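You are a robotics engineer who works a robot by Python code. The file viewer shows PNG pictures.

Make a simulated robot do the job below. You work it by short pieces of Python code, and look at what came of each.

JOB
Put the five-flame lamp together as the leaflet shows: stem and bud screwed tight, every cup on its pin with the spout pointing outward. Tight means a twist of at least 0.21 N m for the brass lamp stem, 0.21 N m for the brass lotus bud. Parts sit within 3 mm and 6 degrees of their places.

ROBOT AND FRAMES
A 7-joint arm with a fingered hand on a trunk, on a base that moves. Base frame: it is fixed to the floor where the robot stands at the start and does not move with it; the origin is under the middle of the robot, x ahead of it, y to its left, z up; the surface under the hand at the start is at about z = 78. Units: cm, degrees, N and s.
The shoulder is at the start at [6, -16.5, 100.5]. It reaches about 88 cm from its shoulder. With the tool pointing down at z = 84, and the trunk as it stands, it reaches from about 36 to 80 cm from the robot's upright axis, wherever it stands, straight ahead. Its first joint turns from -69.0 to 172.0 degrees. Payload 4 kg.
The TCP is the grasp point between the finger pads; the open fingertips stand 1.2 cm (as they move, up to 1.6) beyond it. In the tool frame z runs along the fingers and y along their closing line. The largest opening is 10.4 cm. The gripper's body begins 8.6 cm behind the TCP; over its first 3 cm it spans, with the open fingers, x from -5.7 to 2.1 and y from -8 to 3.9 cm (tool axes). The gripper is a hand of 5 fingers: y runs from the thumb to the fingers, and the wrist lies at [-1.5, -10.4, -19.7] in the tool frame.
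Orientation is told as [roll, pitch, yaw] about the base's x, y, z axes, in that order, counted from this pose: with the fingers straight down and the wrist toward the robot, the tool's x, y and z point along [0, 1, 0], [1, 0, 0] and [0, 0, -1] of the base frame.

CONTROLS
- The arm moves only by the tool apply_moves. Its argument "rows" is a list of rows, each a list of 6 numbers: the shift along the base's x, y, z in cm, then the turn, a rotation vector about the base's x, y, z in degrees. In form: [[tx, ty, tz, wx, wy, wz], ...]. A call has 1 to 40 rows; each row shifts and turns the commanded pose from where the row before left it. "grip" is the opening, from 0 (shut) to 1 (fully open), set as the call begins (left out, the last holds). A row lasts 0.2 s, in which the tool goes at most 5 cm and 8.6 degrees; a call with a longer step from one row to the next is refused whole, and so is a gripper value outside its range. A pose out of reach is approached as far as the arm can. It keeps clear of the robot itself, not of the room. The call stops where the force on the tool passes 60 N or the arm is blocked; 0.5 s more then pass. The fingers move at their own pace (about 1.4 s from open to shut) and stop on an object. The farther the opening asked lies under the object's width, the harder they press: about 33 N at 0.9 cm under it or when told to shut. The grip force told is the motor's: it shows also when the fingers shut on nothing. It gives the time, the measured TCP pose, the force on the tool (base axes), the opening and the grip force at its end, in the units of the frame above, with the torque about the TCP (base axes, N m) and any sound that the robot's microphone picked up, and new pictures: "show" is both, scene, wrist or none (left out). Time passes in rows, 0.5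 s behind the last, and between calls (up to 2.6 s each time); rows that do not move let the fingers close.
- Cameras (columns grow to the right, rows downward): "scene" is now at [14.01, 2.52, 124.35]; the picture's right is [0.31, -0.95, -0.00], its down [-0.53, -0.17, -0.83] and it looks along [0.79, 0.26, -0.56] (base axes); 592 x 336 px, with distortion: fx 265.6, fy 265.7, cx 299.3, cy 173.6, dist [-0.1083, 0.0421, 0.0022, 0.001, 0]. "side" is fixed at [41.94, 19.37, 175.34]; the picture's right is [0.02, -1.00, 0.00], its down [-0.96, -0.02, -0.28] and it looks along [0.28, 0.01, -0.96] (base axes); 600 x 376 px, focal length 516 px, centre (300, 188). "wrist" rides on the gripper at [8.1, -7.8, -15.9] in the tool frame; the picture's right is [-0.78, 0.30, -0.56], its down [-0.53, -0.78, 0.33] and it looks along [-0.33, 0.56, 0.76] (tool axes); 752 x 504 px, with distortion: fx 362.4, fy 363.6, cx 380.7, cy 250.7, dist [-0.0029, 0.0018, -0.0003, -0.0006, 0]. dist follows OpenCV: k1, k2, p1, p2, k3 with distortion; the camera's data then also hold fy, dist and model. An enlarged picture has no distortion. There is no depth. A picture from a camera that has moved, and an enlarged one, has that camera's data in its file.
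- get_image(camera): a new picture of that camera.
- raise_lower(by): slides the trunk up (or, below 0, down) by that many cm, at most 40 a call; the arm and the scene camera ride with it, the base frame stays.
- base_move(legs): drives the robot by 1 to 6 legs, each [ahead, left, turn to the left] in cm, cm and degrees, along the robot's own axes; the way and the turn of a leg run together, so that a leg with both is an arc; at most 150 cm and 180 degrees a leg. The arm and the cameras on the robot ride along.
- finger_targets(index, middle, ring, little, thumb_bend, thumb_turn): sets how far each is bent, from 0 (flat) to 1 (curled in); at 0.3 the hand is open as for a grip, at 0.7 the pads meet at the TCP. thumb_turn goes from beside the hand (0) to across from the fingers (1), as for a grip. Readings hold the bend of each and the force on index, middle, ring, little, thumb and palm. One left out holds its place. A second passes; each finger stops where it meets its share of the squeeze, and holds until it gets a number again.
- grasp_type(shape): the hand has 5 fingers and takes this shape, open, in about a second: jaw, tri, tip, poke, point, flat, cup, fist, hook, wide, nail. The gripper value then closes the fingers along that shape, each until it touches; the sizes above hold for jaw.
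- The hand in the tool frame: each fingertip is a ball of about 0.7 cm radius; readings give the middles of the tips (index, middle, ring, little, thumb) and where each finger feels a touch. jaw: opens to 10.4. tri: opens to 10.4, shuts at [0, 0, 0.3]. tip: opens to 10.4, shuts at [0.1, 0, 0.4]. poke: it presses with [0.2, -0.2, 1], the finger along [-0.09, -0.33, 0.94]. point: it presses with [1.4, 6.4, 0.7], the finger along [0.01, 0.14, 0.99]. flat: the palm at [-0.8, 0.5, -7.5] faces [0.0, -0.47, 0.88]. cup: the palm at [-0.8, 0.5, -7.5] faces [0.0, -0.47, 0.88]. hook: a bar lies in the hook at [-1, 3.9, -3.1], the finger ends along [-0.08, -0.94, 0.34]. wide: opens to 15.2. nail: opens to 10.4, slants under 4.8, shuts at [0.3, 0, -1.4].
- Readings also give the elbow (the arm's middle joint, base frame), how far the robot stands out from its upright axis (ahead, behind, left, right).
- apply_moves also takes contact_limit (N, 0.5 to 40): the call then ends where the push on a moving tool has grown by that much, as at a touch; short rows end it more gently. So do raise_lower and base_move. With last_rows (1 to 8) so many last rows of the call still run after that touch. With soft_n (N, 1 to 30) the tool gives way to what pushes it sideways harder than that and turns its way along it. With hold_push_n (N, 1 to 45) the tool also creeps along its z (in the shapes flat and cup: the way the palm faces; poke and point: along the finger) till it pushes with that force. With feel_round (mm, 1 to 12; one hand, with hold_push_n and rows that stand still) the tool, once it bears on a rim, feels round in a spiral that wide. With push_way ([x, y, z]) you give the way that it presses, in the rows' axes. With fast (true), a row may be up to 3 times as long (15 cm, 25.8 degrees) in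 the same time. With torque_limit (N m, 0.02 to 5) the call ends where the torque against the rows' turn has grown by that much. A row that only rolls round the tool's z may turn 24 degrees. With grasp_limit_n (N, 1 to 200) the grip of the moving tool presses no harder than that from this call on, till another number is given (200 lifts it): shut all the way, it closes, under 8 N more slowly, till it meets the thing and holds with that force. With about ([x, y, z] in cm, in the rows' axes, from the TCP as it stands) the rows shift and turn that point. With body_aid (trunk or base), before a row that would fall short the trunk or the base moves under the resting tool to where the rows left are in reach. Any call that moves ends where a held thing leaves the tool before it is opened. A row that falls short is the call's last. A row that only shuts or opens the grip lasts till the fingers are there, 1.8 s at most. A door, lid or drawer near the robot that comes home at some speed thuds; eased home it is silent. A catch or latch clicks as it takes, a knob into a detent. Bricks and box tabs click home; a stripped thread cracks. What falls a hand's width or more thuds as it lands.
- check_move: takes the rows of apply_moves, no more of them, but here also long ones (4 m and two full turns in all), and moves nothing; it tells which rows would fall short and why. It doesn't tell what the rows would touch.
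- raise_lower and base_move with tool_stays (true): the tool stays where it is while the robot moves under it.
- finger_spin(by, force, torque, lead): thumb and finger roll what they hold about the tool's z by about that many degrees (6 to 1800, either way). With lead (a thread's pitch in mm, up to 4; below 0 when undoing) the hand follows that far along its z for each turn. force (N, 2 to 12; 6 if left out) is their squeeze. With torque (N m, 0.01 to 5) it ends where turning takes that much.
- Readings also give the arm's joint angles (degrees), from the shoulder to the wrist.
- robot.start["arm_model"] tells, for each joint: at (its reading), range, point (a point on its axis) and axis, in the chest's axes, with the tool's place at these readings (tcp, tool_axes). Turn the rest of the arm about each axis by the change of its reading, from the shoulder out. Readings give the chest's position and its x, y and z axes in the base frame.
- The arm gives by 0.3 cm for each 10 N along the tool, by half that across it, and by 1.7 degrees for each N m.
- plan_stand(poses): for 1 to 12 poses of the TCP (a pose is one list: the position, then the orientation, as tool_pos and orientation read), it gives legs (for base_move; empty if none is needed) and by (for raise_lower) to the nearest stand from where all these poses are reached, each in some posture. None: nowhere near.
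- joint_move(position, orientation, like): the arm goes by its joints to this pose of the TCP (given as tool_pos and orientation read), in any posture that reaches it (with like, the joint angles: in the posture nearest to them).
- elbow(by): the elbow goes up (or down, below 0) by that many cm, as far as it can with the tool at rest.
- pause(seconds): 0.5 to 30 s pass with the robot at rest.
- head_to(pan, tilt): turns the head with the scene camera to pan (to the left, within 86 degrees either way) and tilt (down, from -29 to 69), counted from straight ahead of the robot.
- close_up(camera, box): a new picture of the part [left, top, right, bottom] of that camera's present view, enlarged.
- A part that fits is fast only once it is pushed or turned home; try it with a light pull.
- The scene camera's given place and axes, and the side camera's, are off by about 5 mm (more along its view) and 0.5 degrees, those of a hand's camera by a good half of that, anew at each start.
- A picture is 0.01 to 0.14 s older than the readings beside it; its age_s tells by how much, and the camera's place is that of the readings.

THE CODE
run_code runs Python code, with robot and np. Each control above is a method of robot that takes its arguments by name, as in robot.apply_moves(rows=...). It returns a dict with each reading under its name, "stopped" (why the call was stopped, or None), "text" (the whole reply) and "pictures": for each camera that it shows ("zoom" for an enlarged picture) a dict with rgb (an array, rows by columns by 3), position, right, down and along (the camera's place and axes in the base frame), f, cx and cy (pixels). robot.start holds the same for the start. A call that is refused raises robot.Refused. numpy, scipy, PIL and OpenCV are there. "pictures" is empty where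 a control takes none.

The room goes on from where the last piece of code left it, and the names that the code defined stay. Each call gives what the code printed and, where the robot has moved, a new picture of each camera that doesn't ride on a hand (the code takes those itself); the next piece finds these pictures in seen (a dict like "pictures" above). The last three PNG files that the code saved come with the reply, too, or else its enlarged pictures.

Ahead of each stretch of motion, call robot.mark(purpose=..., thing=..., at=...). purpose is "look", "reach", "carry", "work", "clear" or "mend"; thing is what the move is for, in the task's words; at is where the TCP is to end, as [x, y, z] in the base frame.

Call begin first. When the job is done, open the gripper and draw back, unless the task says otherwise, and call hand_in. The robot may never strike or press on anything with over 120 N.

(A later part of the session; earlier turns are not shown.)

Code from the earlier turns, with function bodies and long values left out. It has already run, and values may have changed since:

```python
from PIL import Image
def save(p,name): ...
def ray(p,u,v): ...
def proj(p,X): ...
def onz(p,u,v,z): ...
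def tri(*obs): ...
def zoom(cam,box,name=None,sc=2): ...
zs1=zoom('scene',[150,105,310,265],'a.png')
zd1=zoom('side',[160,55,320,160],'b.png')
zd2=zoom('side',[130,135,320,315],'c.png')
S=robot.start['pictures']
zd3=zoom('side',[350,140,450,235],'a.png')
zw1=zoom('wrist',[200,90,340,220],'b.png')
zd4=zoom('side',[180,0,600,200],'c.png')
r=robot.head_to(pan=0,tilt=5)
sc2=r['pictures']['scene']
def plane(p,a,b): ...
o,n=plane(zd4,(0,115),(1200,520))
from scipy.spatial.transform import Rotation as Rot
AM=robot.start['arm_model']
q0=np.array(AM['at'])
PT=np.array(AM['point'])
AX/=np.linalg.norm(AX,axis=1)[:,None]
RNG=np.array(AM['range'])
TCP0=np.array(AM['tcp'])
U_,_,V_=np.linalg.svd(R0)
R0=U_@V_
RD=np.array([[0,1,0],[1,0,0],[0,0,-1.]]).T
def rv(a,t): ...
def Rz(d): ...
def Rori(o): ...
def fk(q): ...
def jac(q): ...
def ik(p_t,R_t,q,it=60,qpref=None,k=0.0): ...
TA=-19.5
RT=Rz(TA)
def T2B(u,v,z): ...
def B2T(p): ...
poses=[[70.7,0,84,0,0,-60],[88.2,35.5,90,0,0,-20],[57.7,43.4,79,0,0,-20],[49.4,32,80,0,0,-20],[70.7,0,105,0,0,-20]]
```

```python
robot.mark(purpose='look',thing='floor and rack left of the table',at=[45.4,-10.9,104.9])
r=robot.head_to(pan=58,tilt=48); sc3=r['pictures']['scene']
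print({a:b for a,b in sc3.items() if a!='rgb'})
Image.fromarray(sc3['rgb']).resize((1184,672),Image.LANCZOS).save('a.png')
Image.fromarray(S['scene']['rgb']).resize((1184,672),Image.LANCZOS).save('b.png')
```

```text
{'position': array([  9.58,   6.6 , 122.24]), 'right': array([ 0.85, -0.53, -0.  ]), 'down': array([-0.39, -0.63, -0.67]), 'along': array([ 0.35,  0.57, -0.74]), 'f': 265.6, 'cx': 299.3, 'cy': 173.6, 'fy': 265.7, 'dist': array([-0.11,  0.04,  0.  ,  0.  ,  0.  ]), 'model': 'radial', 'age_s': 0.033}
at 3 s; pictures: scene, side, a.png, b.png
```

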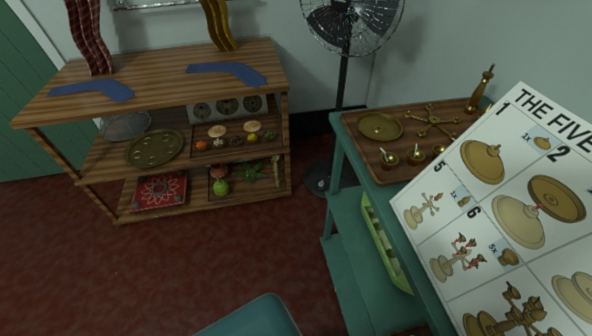

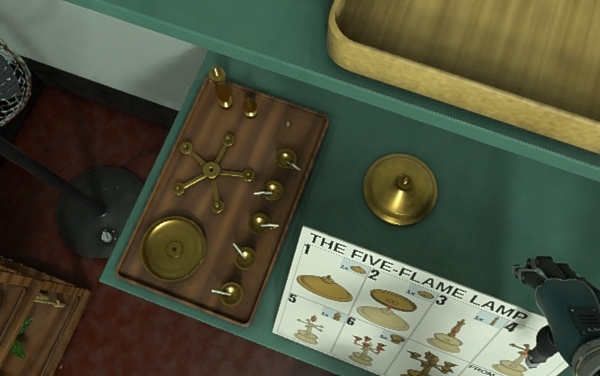

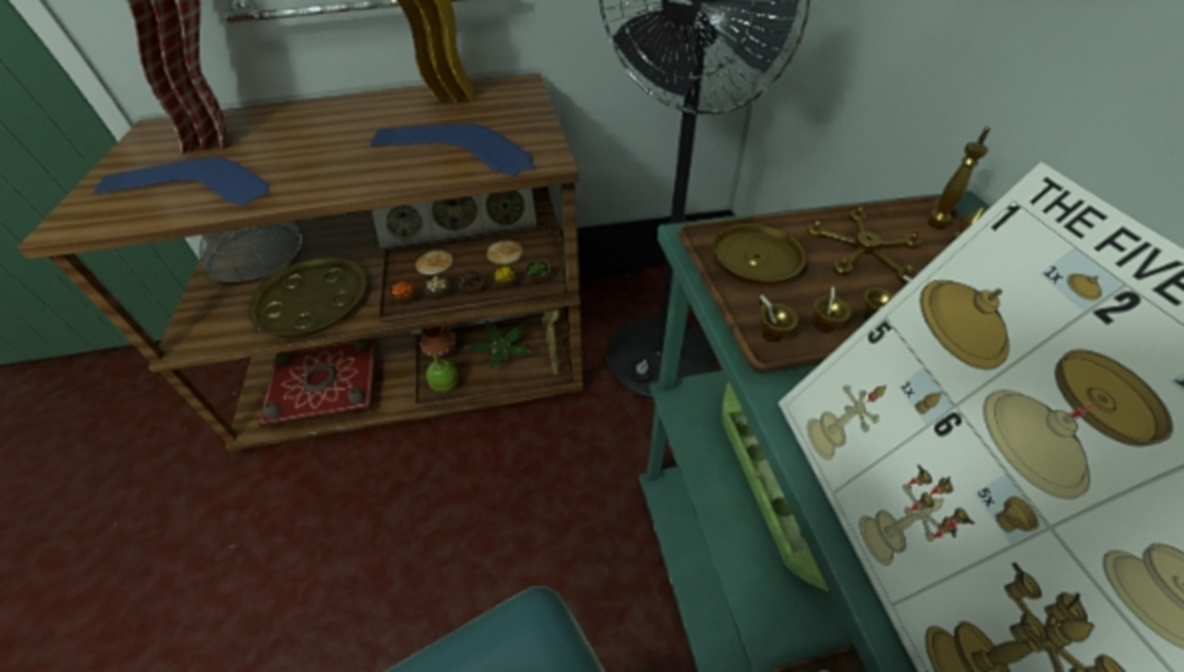

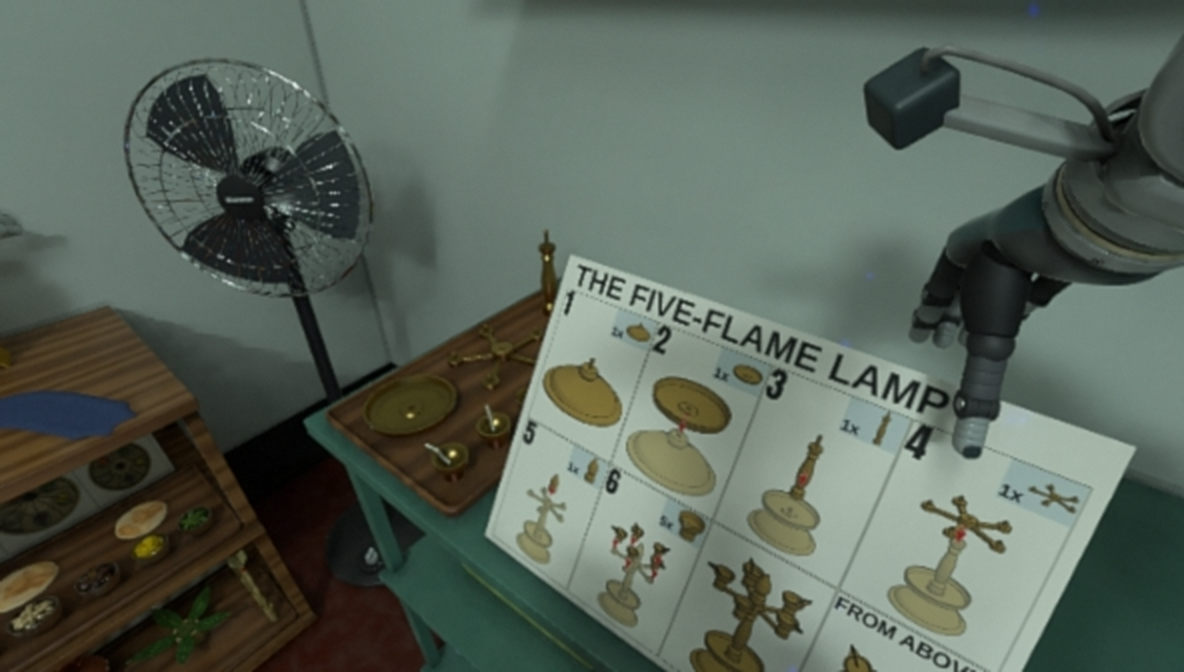

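```python
print('rack',B2T(onz(sc3,291,194,0)),B2T(onz(sc3,115,223,0)),'top',B2T(tri((sc3,289,86),(S['scene'],98,201))[0]))
print('table leg',B2T(onz(sc3,320,240,10)), 'lower shelf',B2T(tri((sc3,327,197),(S['scene'],190,288))[0]))
# analytic-like IK by swivel sampling, all in table frame
def seg_pts(a,b,n): return a+np.linspace(0,1,n)[:,None]*(b-a)
LB=np.array([32.3,0,77.5]); LT=np.array([47.5,0,104.2]); 
def d_leaf(P):
    e=(LT-LB); L=np.linalg.norm(e); e=e/L
    s=np.clip((P-LB)@e,0,L); v=np.clip(P[:,1],-5,37.6)
    C=LB+s[:,None]*e; C[:,1]=v
    return np.linalg.norm(P-C,axis=1)
def d_env(P):
    dw=85.2-P[:,0]
    ds=np.hypot(np.maximum(49.8-P[:,0],0),np.maximum(141.7-P[:,2],0))
    return np.minimum(np.minimum(dw,ds),d_leaf(P))
def body(q,C,Rc):
    p,R,P,A=fk(q)
    pts=[seg_pts(P[1],P[3],6),seg_pts(P[3],P[5],10),seg_pts(P[5]-A[5]*2.5,P[5]+A[5]*2.5,3),seg_pts(P[5],p+R@np.array([-1.5,-2.5,-9]),5),seg_pts(p+R@np.array([-1.5,-1,-9]),p+R@np.array([-1.5,0,-4]),2),(p+R@np.array([8.1,-7.8,-15.9]))[None]]
    rad=np.concatenate([np.full(len(a),r_) for a,r_ in zip(pts,[5.5,5,4.5,4.5,5,2.7])])
    return C+np.vstack(pts)@Rc.T,rad
def clearance(q,C,Rc):
    P,rad=body(q,C,Rc); return (d_env(P)-rad).min()
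def nullscan(p_t,R_t,qs):
    out=[]
    for q in qs:
        q,ok=ik(p_t,R_t,q)
        if ok: out.append(q)
    return out
seeds=[np.array(s,float) for s in ([60,20,-20,80,40,-80,20],[70,50,-50,90,80,-80,60],[40,10,0,80,0,-70,0],[85,70,-75,80,100,-70,60],[40,5,20,80,-20,-70,-20])]
def evalpose(stand,pT,yawT):
    u,v,h,z=stand; Rc=Rz(h); C=np.array([u+0.7,v,z])
    sols=nullscan(Rc.T@(np.array(pT)-C),Rc.T@Rz(yawT)@RD,seeds)
    return [(round(clearance(q,C,Rc),1),q) for q in sols]
import time; t0=time.time()
keys=dict(foot_dish=[66.6,23.6,83],foot_top=[66.6,23.6,106],dish=[39.9,60.2,78.5],spider=[56.6,59.8,79],stem=[71.3,62.9,89],c1=[35.9,46.6,80],c3=[49.7,46.6,80],c5=[63.4,46.6,80])
yaws=list(range(-90,91,20))
for stand in [(3,55,0,120),(3,65,0,120),(3,65,0,130)]:
    print('stand',stand); print('%10s'%'',yaws)
    for k_,pT in keys.items():
        row=[]
        for y in yaws:
            s=evalpose(stand,pT,y); row.append('%4.0f/%-4.0f'%(min(a for a,_ in s),max(a for a,_ in s)) if s else '    -    ')
        print('%10s'%k_,' '.join(row))
print(time.time()-t0)
```

```text
rack [ 22.06 102.86   0.  ] [-77.86 103.82   0.  ] top [22.59 99.98 70.33]
table leg [28.73 65.69 10.  ] lower shelf [27.85 61.3  50.61]
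stand (3, 55, 0, 120)
           [-90, -70, -50, -30, -10, 10, 30, 50, 70, 90]
 foot_dish   -4/-0     -5/-1     -5/-2     -5/-3     -5/-3     -5/-3     -5/-3     -5/-3     -5/-3       -    
  foot_top    1/8       0/10      1/10      1/10      1/10      1/11      2/11      3/10      5/10      9/10  
      dish     -       17/17      1/17      2/17      3/16      4/16      6/13      5/9       3/7       1/6   
    spider    3/4       2/15      1/17      1/17      0/16     -0/12     -1/9      -3/8      -4/6      -5/4   
      stem     -         -        8/10      4/10      2/9       0/9      -0/8      -1/8       0/6       5/6   
        c1    4/4       4/4       3/3       3/3       2/2       2/2       3/3       2/2       1/1      -0/0   
        c3   -0/8       1/7       2/7       3/6       3/4       1/2      -3/-2     -4/-4     -5/-5     -5/-4  
        c5   -2/11     -3/11     -3/10     -4/8      -4/5      -5/2      -4/-0     -5/-2     -5/-4     -5/-4  
stand (3, 65, 0, 120)
           [-90, -70, -50, -30, -10, 10, 30, 50, 70, 90]
 foot_dish   -4/0      -4/-0     -4/-2     -5/-3     -5/-3     -5/-3     -5/-4     -4/-3       -         -    
  foot_top    2/8       2/10      2/10      2/10      2/11      3/11      4/11      6/10     10/10       -    
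      dish   18/18      3/17      4/17      5/17      8/16     10/16     10/13      8/9       6/7       4/6   
    spider    4/18      3/21      3/21      3/19      3/16      2/12      1/9      -1/8      -2/8      -3/7   
      stem    3/3       6/6       6/10      4/10      3/9       2/9       1/8       0/8       1/8       5/7   
        c1    4/4       4/4       3/3       3/3       2/2       2/2       3/3       2/2       1/1       0/0   
        c3    2/8       4/7       4/7       5/6       4/4       1/2      -2/-2     -4/-4     -5/-4     -5/-4  
        c5    0/11     -0/14     -1/12     -2/8      -3/5      -4/3      -5/1      -5/-1     -5/-2     -4/-2  
stand (3, 65, 0, 130)
           [-90, -70, -50, -30, -10, 10, 30, 50, 70, 90]
 foot_dish   -3/2      -5/1      -4/-0     -5/-1     -5/-2     -5/-2     -4/-2       -         -         -    
  foot_top    7/8       6/10      6/10      6/11      6/11      7/11      8/11     10/10     10/10       -    
      dish    9/18      8/17      9/17     10/17     12/16     12/16     11/13      9/10      6/7       4/6   
    spider   10/18      8/21      8/21      7/19      6/16      5/12      3/9       1/8      -0/7      -0/6   
      stem     -        6/6      10/10      9/10      8/9       6/9       5/8       5/8       7/8        -    
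        c1    4/4       4/4       3/3       3/3       2/2       2/2       3/3       2/2       1/1       0/0   
        c3    4/8       5/7       6/7       6/6       4/4       1/2      -2/-2     -4/-4     -4/-4     -4/-4  
        c5    5/11      3/14      2/12      0/8      -2/5      -3/3      -4/0      -4/-2     -4/-3     -4/-2  
17.42641806602478
at 3 s; pictures: none, as the robot has not moved
```

```python
for z in (15,20,25,30,35,90,100): print(z,onz(sc3,272,293,z))
def nullpath(p_t,R_t,q,step=4,nmax=60):
    out=[q]
    for sgn in (1,-1):
        qq=q.copy(); prev=None; L=[]
        for _ in range(nmax):
            J=jac(qq)[4]; n=np.linalg.svd(J)[2][-1]
            if prev is None: n=n*sgn*np.sign(n[2] if abs(n[2])>1e-3 else 1)
            elif n@prev<0: n=-n
            prev=n
            q2=qq+step*n
            if (q2<RNG[:,0]).any() or (q2>RNG[:,1]).any(): break
            q2,ok=ik(p_t,R_t,q2,it=8)
            if not ok: break
            qq=q2; L.append(qq)
        out=out+L if sgn>0 else L[::-1]+out
    return out
def scan(stand,pT,yawT,Rt=None):
    u,v,h,z=stand; Rc=Rz(h); C=np.array([u+0.7,v,z])
    p_t=Rc.T@(np.array(pT)-C); R_t=Rc.T@(Rz(yawT)@RD if Rt is None else Rt)
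    for s in seeds:
        q,ok=ik(p_t,R_t,s)
        if ok: break
    if not ok: return None
    path=nullpath(p_t,R_t,q,step=8,nmax=30)
    return [(clearance(q,C,Rc),q,(C+Rc@fk(q)[2][3])) for q in path]
t0=time.time()
for stand in [(3,45,0,130),(3,45,0,140),(3,55,0,130),(3,55,0,140),(3,65,0,125),(3,65,0,135),(3,72,0,120),(3,72,0,128),(-4,60,30,130),(-4,55,60,130),(3,50,90,130)]:
    row=[]
    for y in (-110,-90,-70,-45,-20,0,30,60,90):
        s=scan(stand,keys['foot_dish'],y)
        row.append('%4.1f'%max(a[0] for a in s) if s else '  - ')
    print(stand,' '.join(row))
print(time.time()-t0)
```

```text
15 [18.04 41.16 15.  ]
20 [17.64 39.55 20.  ]
25 [17.25 37.94 25.  ]
30 [16.85 36.33 30.  ]
35 [16.46 34.71 35.  ]
90 [12.12 16.99 90.  ]
100 [ 11.33  13.77 100.  ]
(3, 45, 0, 130)  4.9  5.9  5.1  3.1  1.5  1.3  3.1  4.8   - 
(3, 45, 0, 140)   -    -   4.4  3.0  1.9  1.9  2.9   -    - 
(3, 55, 0, 130)  4.9  5.6  4.4  2.6  1.9  1.9  3.1  3.3   - 
(3, 55, 0, 140)   -    -   4.2  2.7  1.9  1.5  1.9   -    - 
(3, 65, 0, 125)  4.5  5.6  4.4  3.2  1.8  1.6  1.9   -    - 
(3, 65, 0, 135)   -   3.5  4.1  2.9  1.6  1.2   -    -    - 
(3, 72, 0, 120)  3.6  5.4  4.3  2.6  1.4  1.0  0.0   -    - 
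(3, 72, 0, 128)   -   4.4  4.2  2.8  1.3  0.8   -    -    - 
(-4, 60, 30, 130)   -   5.4  4.6  3.2  1.8  1.5  1.4   -    - 
(-4, 55, 60, 130)  5.6  7.6  6.0  3.9  2.2  1.0  0.3   -    - 
(3, 50, 90, 130)  5.6  7.8  3.3 -0.4 -2.4 -2.7 -1.7  2.3   - 
28.08288884162903
at 3 s; pictures: none, as the robot has not moved
```

```python
LOG=[]
def st(r,full=False):
    global cur
    cur=r; LOG.append({k:v for k,v in r.items() if k!='pictures'})
    if full: print(r['text']); return r
    print('t',r['time_s'],'stop',r['stopped'],'pos',r['tool_pos'],'T',B2T(r['tool_pos']),'ori',r['orientation'],'F',r['contact_force'],'M',r['moment'],'gap',r['finger_gap'],'gf',r['gripper_force'])
    print('   q',r['joint angles'],'elbowT',B2T(r['elbow']),'ff',r['finger forces'],'clr %.1f'%clr_now(r))
    known={'time_s','tool_pos','orientation','contact_force','moment','finger_gap','gripper_force','shape','bend','finger forces','fingertips','joint angles','elbow','trunk travel left (down, up)','robot x, y, heading','stands out','chest position','chest axes','head pan, tilt','pictures','text','stopped'}
    ex={k:v for k,v in r.items() if k not in known}
    if ex: print('   extra',ex)
    return r
def chest(r): return B2T(r['chest position']), RT.T@np.array(r['chest axes']).T
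def clr_now(r):
    C,Rc=chest(r); return clearance(np.array(r['joint angles']),C,Rc)
WV=[]  # wrist views
def wshot(name=None):
    r=robot.get_image(camera='wrist'); p=r['pictures']['wrist']; 
    if name: save(p,name)
    return p
goal=T2B(1.5,56,0); print(goal)
robot.mark(purpose='reach',thing='drip dish on the tray (stand in front of the tray)',at=[58,27,115])
r=st(robot.raise_lower(by=10))
x,y,h=r['robot x, y, heading']
d=Rz(-h)@(goal-np.array([x,y,0])); turn=TA-h
# a leg is an arc along the robot's own axes: undo the half turn of the chord
th=np.radians(turn); dl=Rz(-turn/2)@d*(th/2)/np.sin(th/2)
print(d,dl,turn)
```

```text
[20.11 52.29  0.  ]
t 4.8 stop None pos [45.35, -10.94, 114.96] T [ 46.4    4.83 114.96] ori [0.1, 0.1, 0.0] F [0.3, 0.3, -0.2] M [-0.05, -0.04, 0.04] gap 10.37 gf 0.1
   q [100.0, 41.6, -52.2, 116.7, 79.4, -115.3, 66.1] elbowT [ 42.69 -25.06 116.34] ff [0.0, 0.0, 0.0, 0.0, 0.0, 0.0] clr 7.7
[20.3  52.29  0.  ] [11.31 55.21  0.  ] -19.3
at 5 s; pictures: scene, side
```

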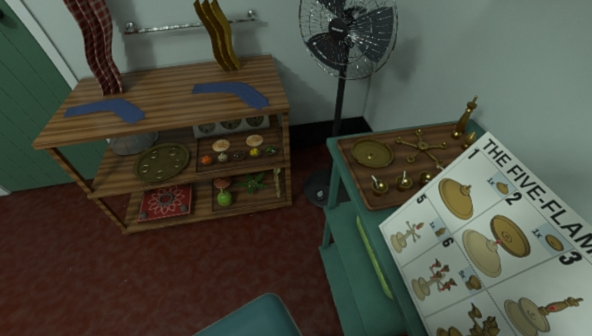

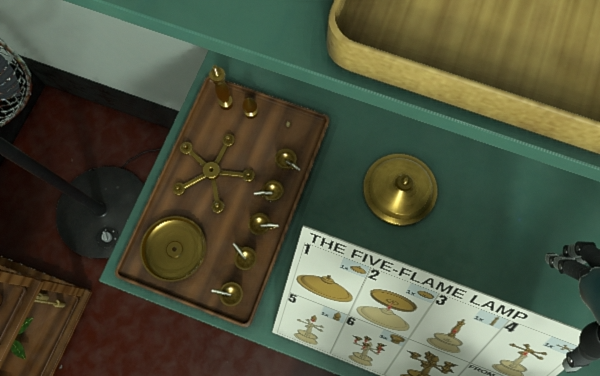

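```python
zw2=zoom('wrist',[220,150,340,260],'b.png'); pose_w2=(cur['tool_pos'],cur['orientation'])
r=st(robot.base_move(legs=[[float(dl[0]),float(dl[1]),float(turn)]]),True)
print(B2T(r['robot x, y, heading'][:2]+[0]))
```

```text
time_s: 8.4
tool_pos: [59.52, 27.04, 114.93]
orientation: [0.1, 0.1, -19.3]
contact_force: [-0.5, -0.2, 0.2]
moment: [0.02, -0.01, 0.0]
finger_gap: 10.37
gripper_force: 0.0
shape: jaw
bend: [0.3, 0.3, 0.3, 0.3, 0.3, 0.97]
finger forces: [0.0, 0.0, 0.0, 0.0, 0.1, 0.0]
fingertips: [[0.63, 5.78, 0.3], [-1.07, 5.89, 0.47], [-2.8, 5.92, -0.04], [-4.3, 5.76, -1.93], [0.03, -5.92, 0.25]]
joint angles: [100.1, 41.5, -52.2, 116.7, 79.5, -115.4, 66.1]
elbow: [37.49, 6.02, 116.08]
trunk travel left (down, up): [-59.7, 31.3]
robot x, y, heading: [20.14, 52.1, -19.6]
stands out: [53.0, 24.0, 24.0, 45.8]
chest position: [20.37, 51.93, 110.14]
chest axes: [[0.9436, -0.3311, -0.0024], [0.3311, 0.9436, 0.0021], [0.0015, -0.0028, 1.0]]
head pan, tilt: [58.1, 47.9]
[ 1.59 55.83  0.  ]
at 8 s; pictures: scene, side, b.png
```

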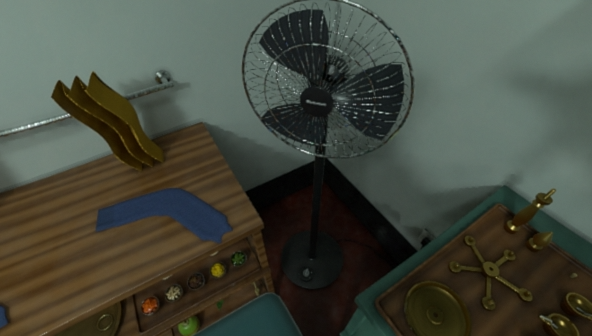

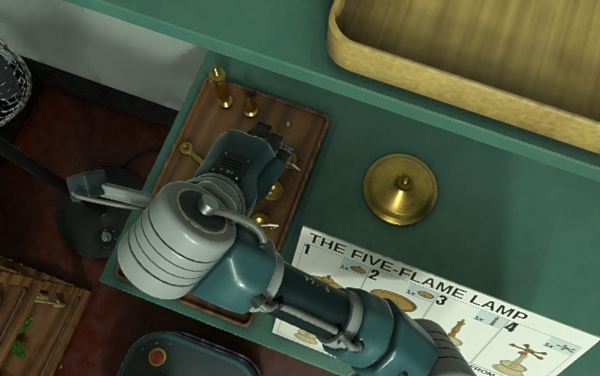

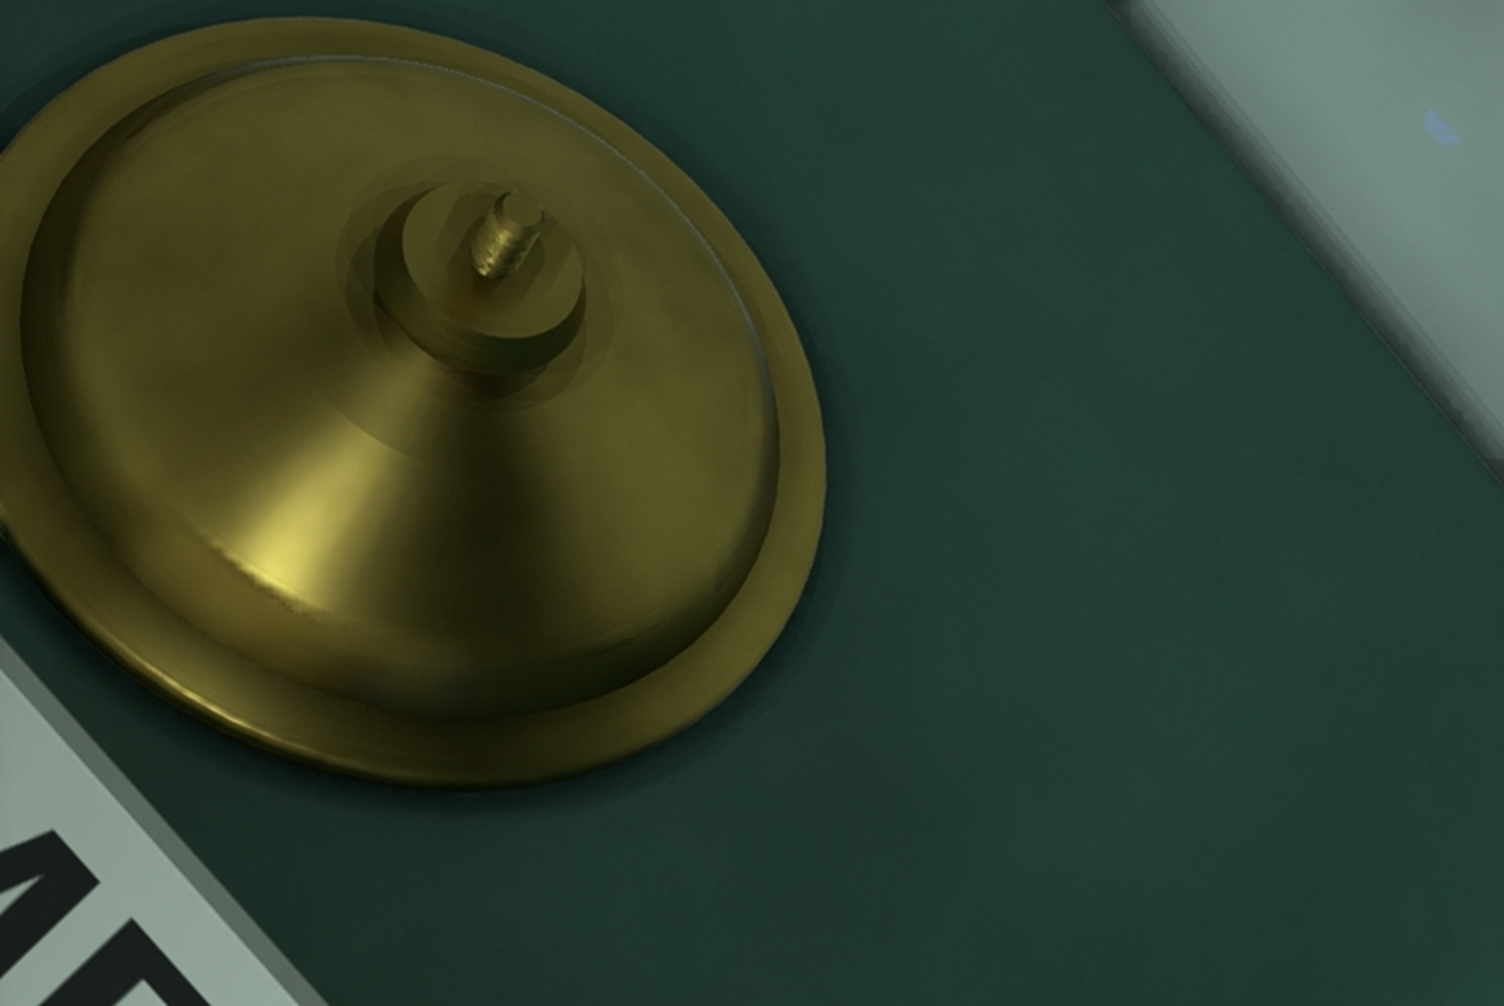

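```python
robot.mark(purpose='look',thing='lamp parts on the tray',at=cur['tool_pos'])
r=robot.head_to(pan=-14,tilt=54); cur=r; sc4=r['pictures']['scene']
w3=wshot('a.png'); pose_w3=(cur['tool_pos'],cur['orientation'])
```

```text
at 10 s; pictures: scene, side, a.png
```

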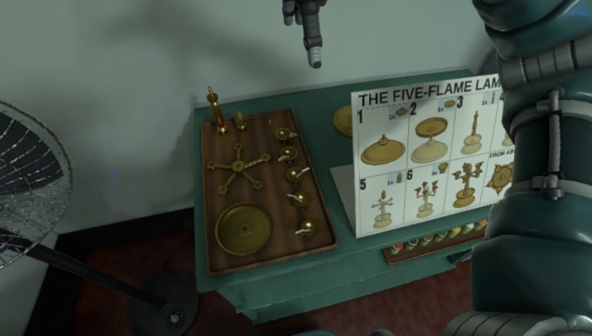

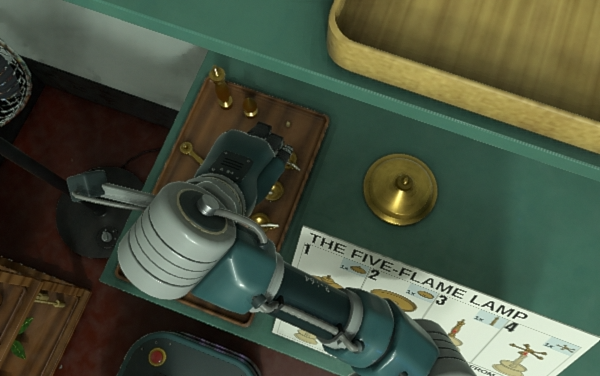

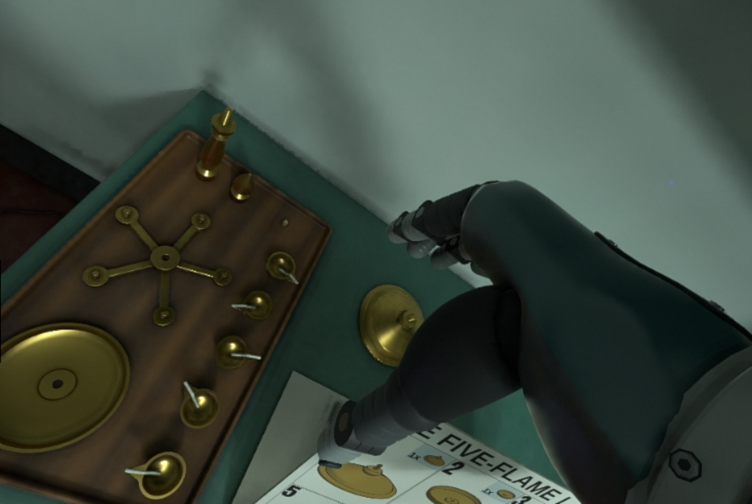

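```python
z3a=zoom('wrist',[150,95,310,205],'a.png')
z3b=zoom('wrist',[0,310,230,504],'b.png')
z4a=zoom('scene',[190,80,310,150],'c.png')
z3c=zoom('wrist',[70,195,310,345],None)
z3d=zoom('wrist',[350,275,450,375],None)
z4b=zoom('scene',[200,185,340,275],None)
z4c=zoom('scene',[200,120,330,205],None)
z4d=zoom('scene',[470,140,530,210],None)
```

```text
at 10 s; pictures: a.png, b.png, c.png
```

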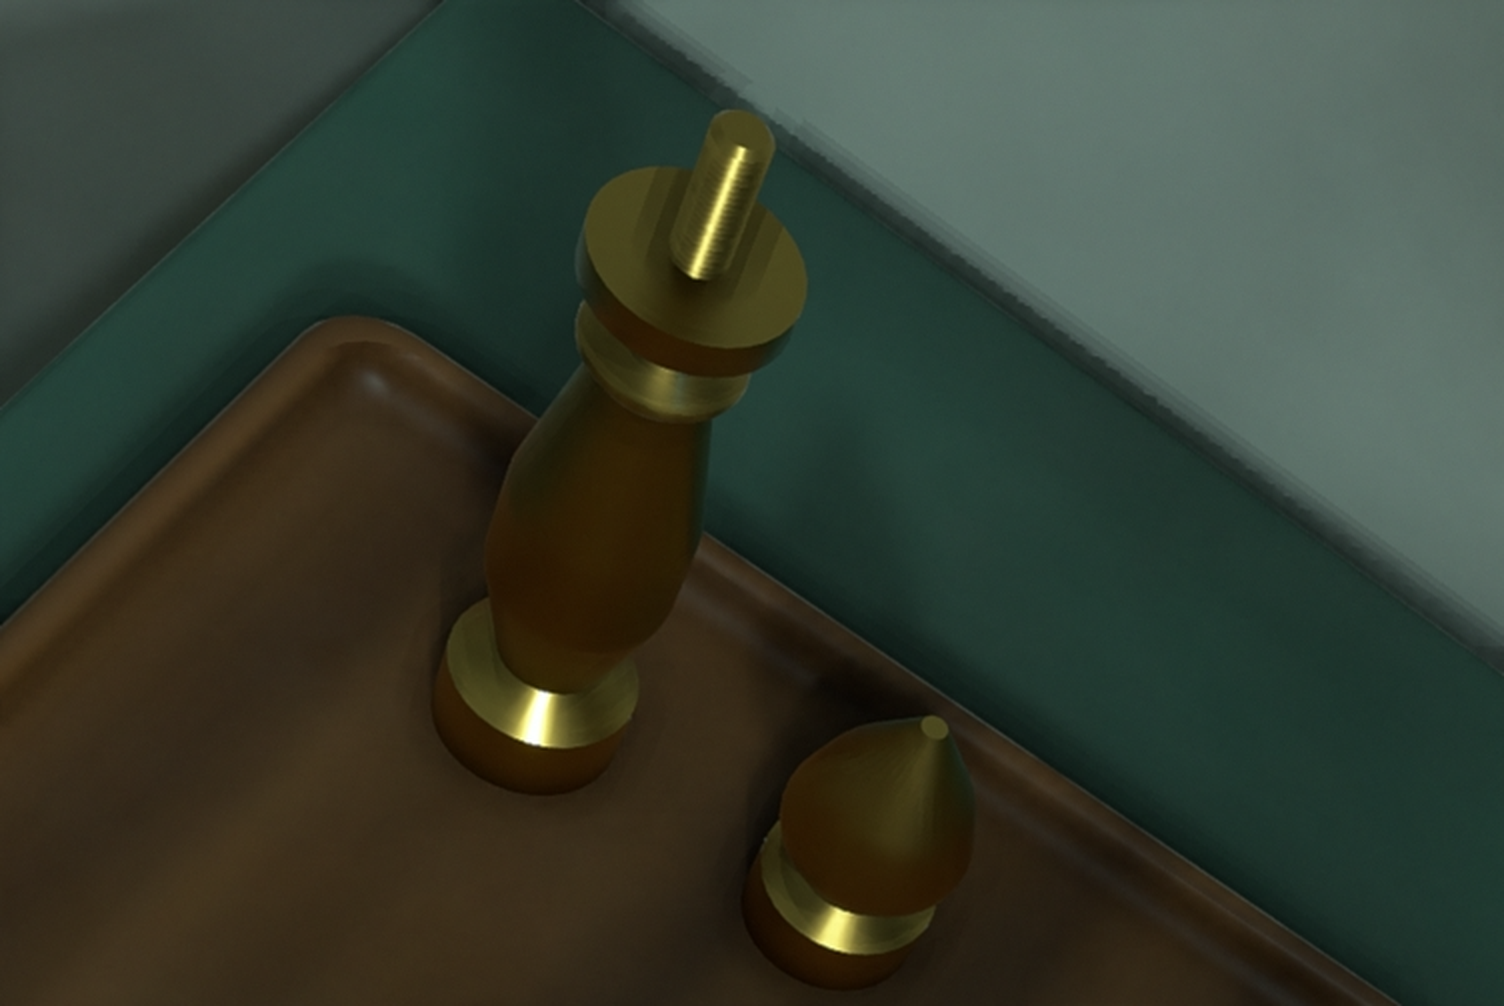

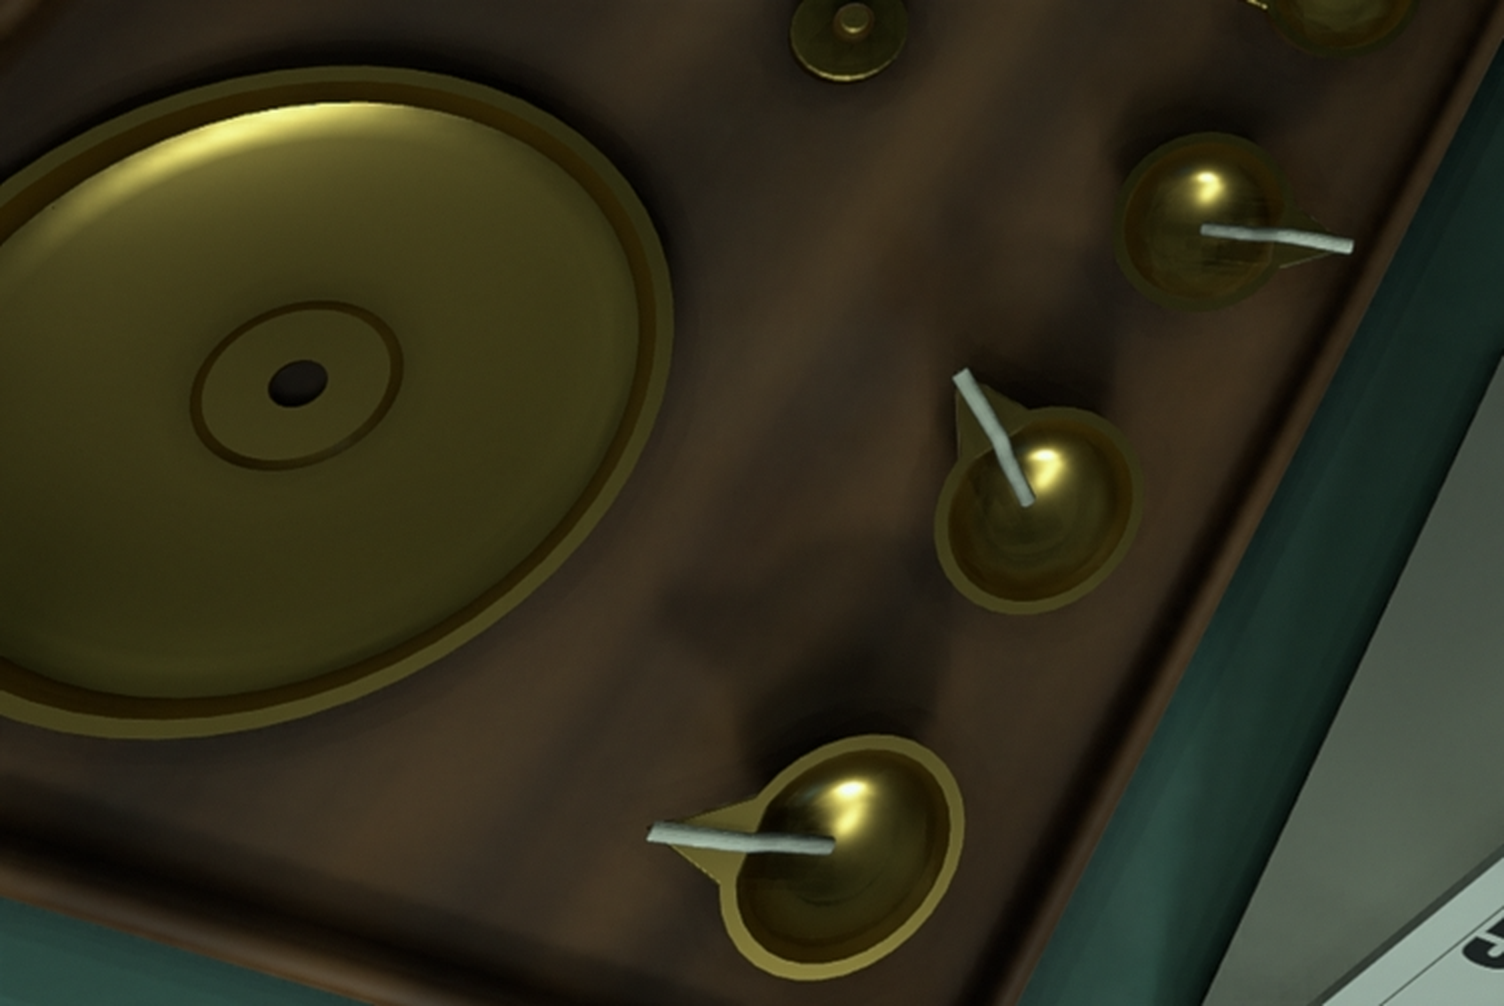

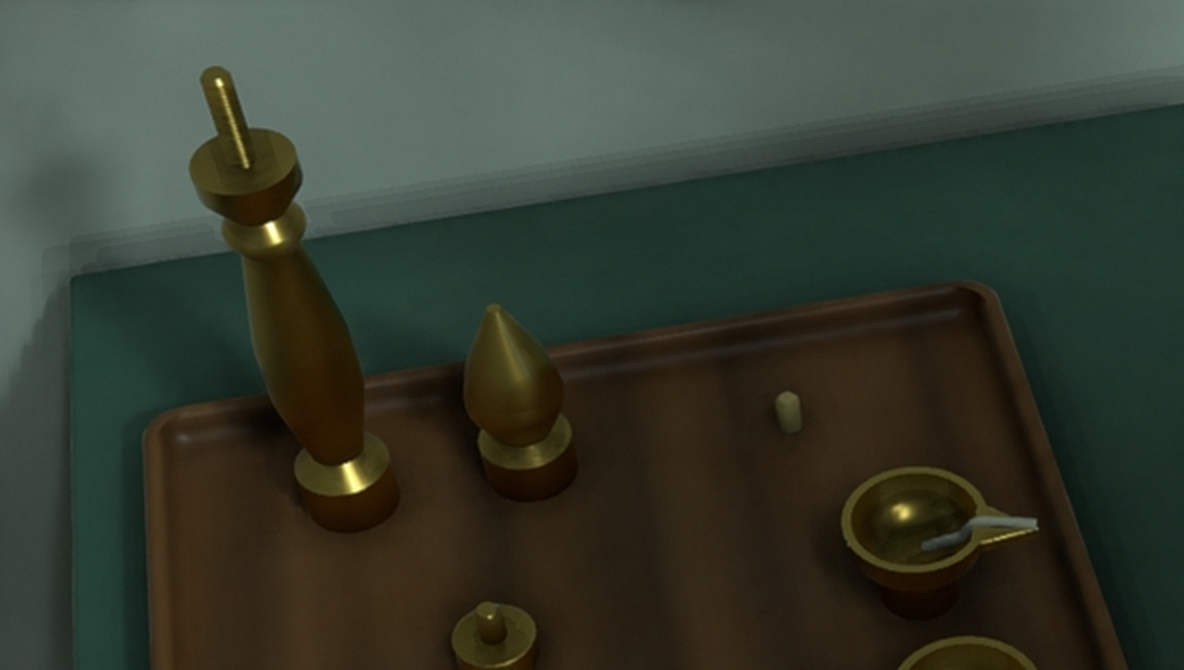

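```python
save(z3c,'a.png');save(z4b,'b.png');save(z3d,'c.png')
```

```text
at 10 s; pictures: a.png, b.png, c.png
```

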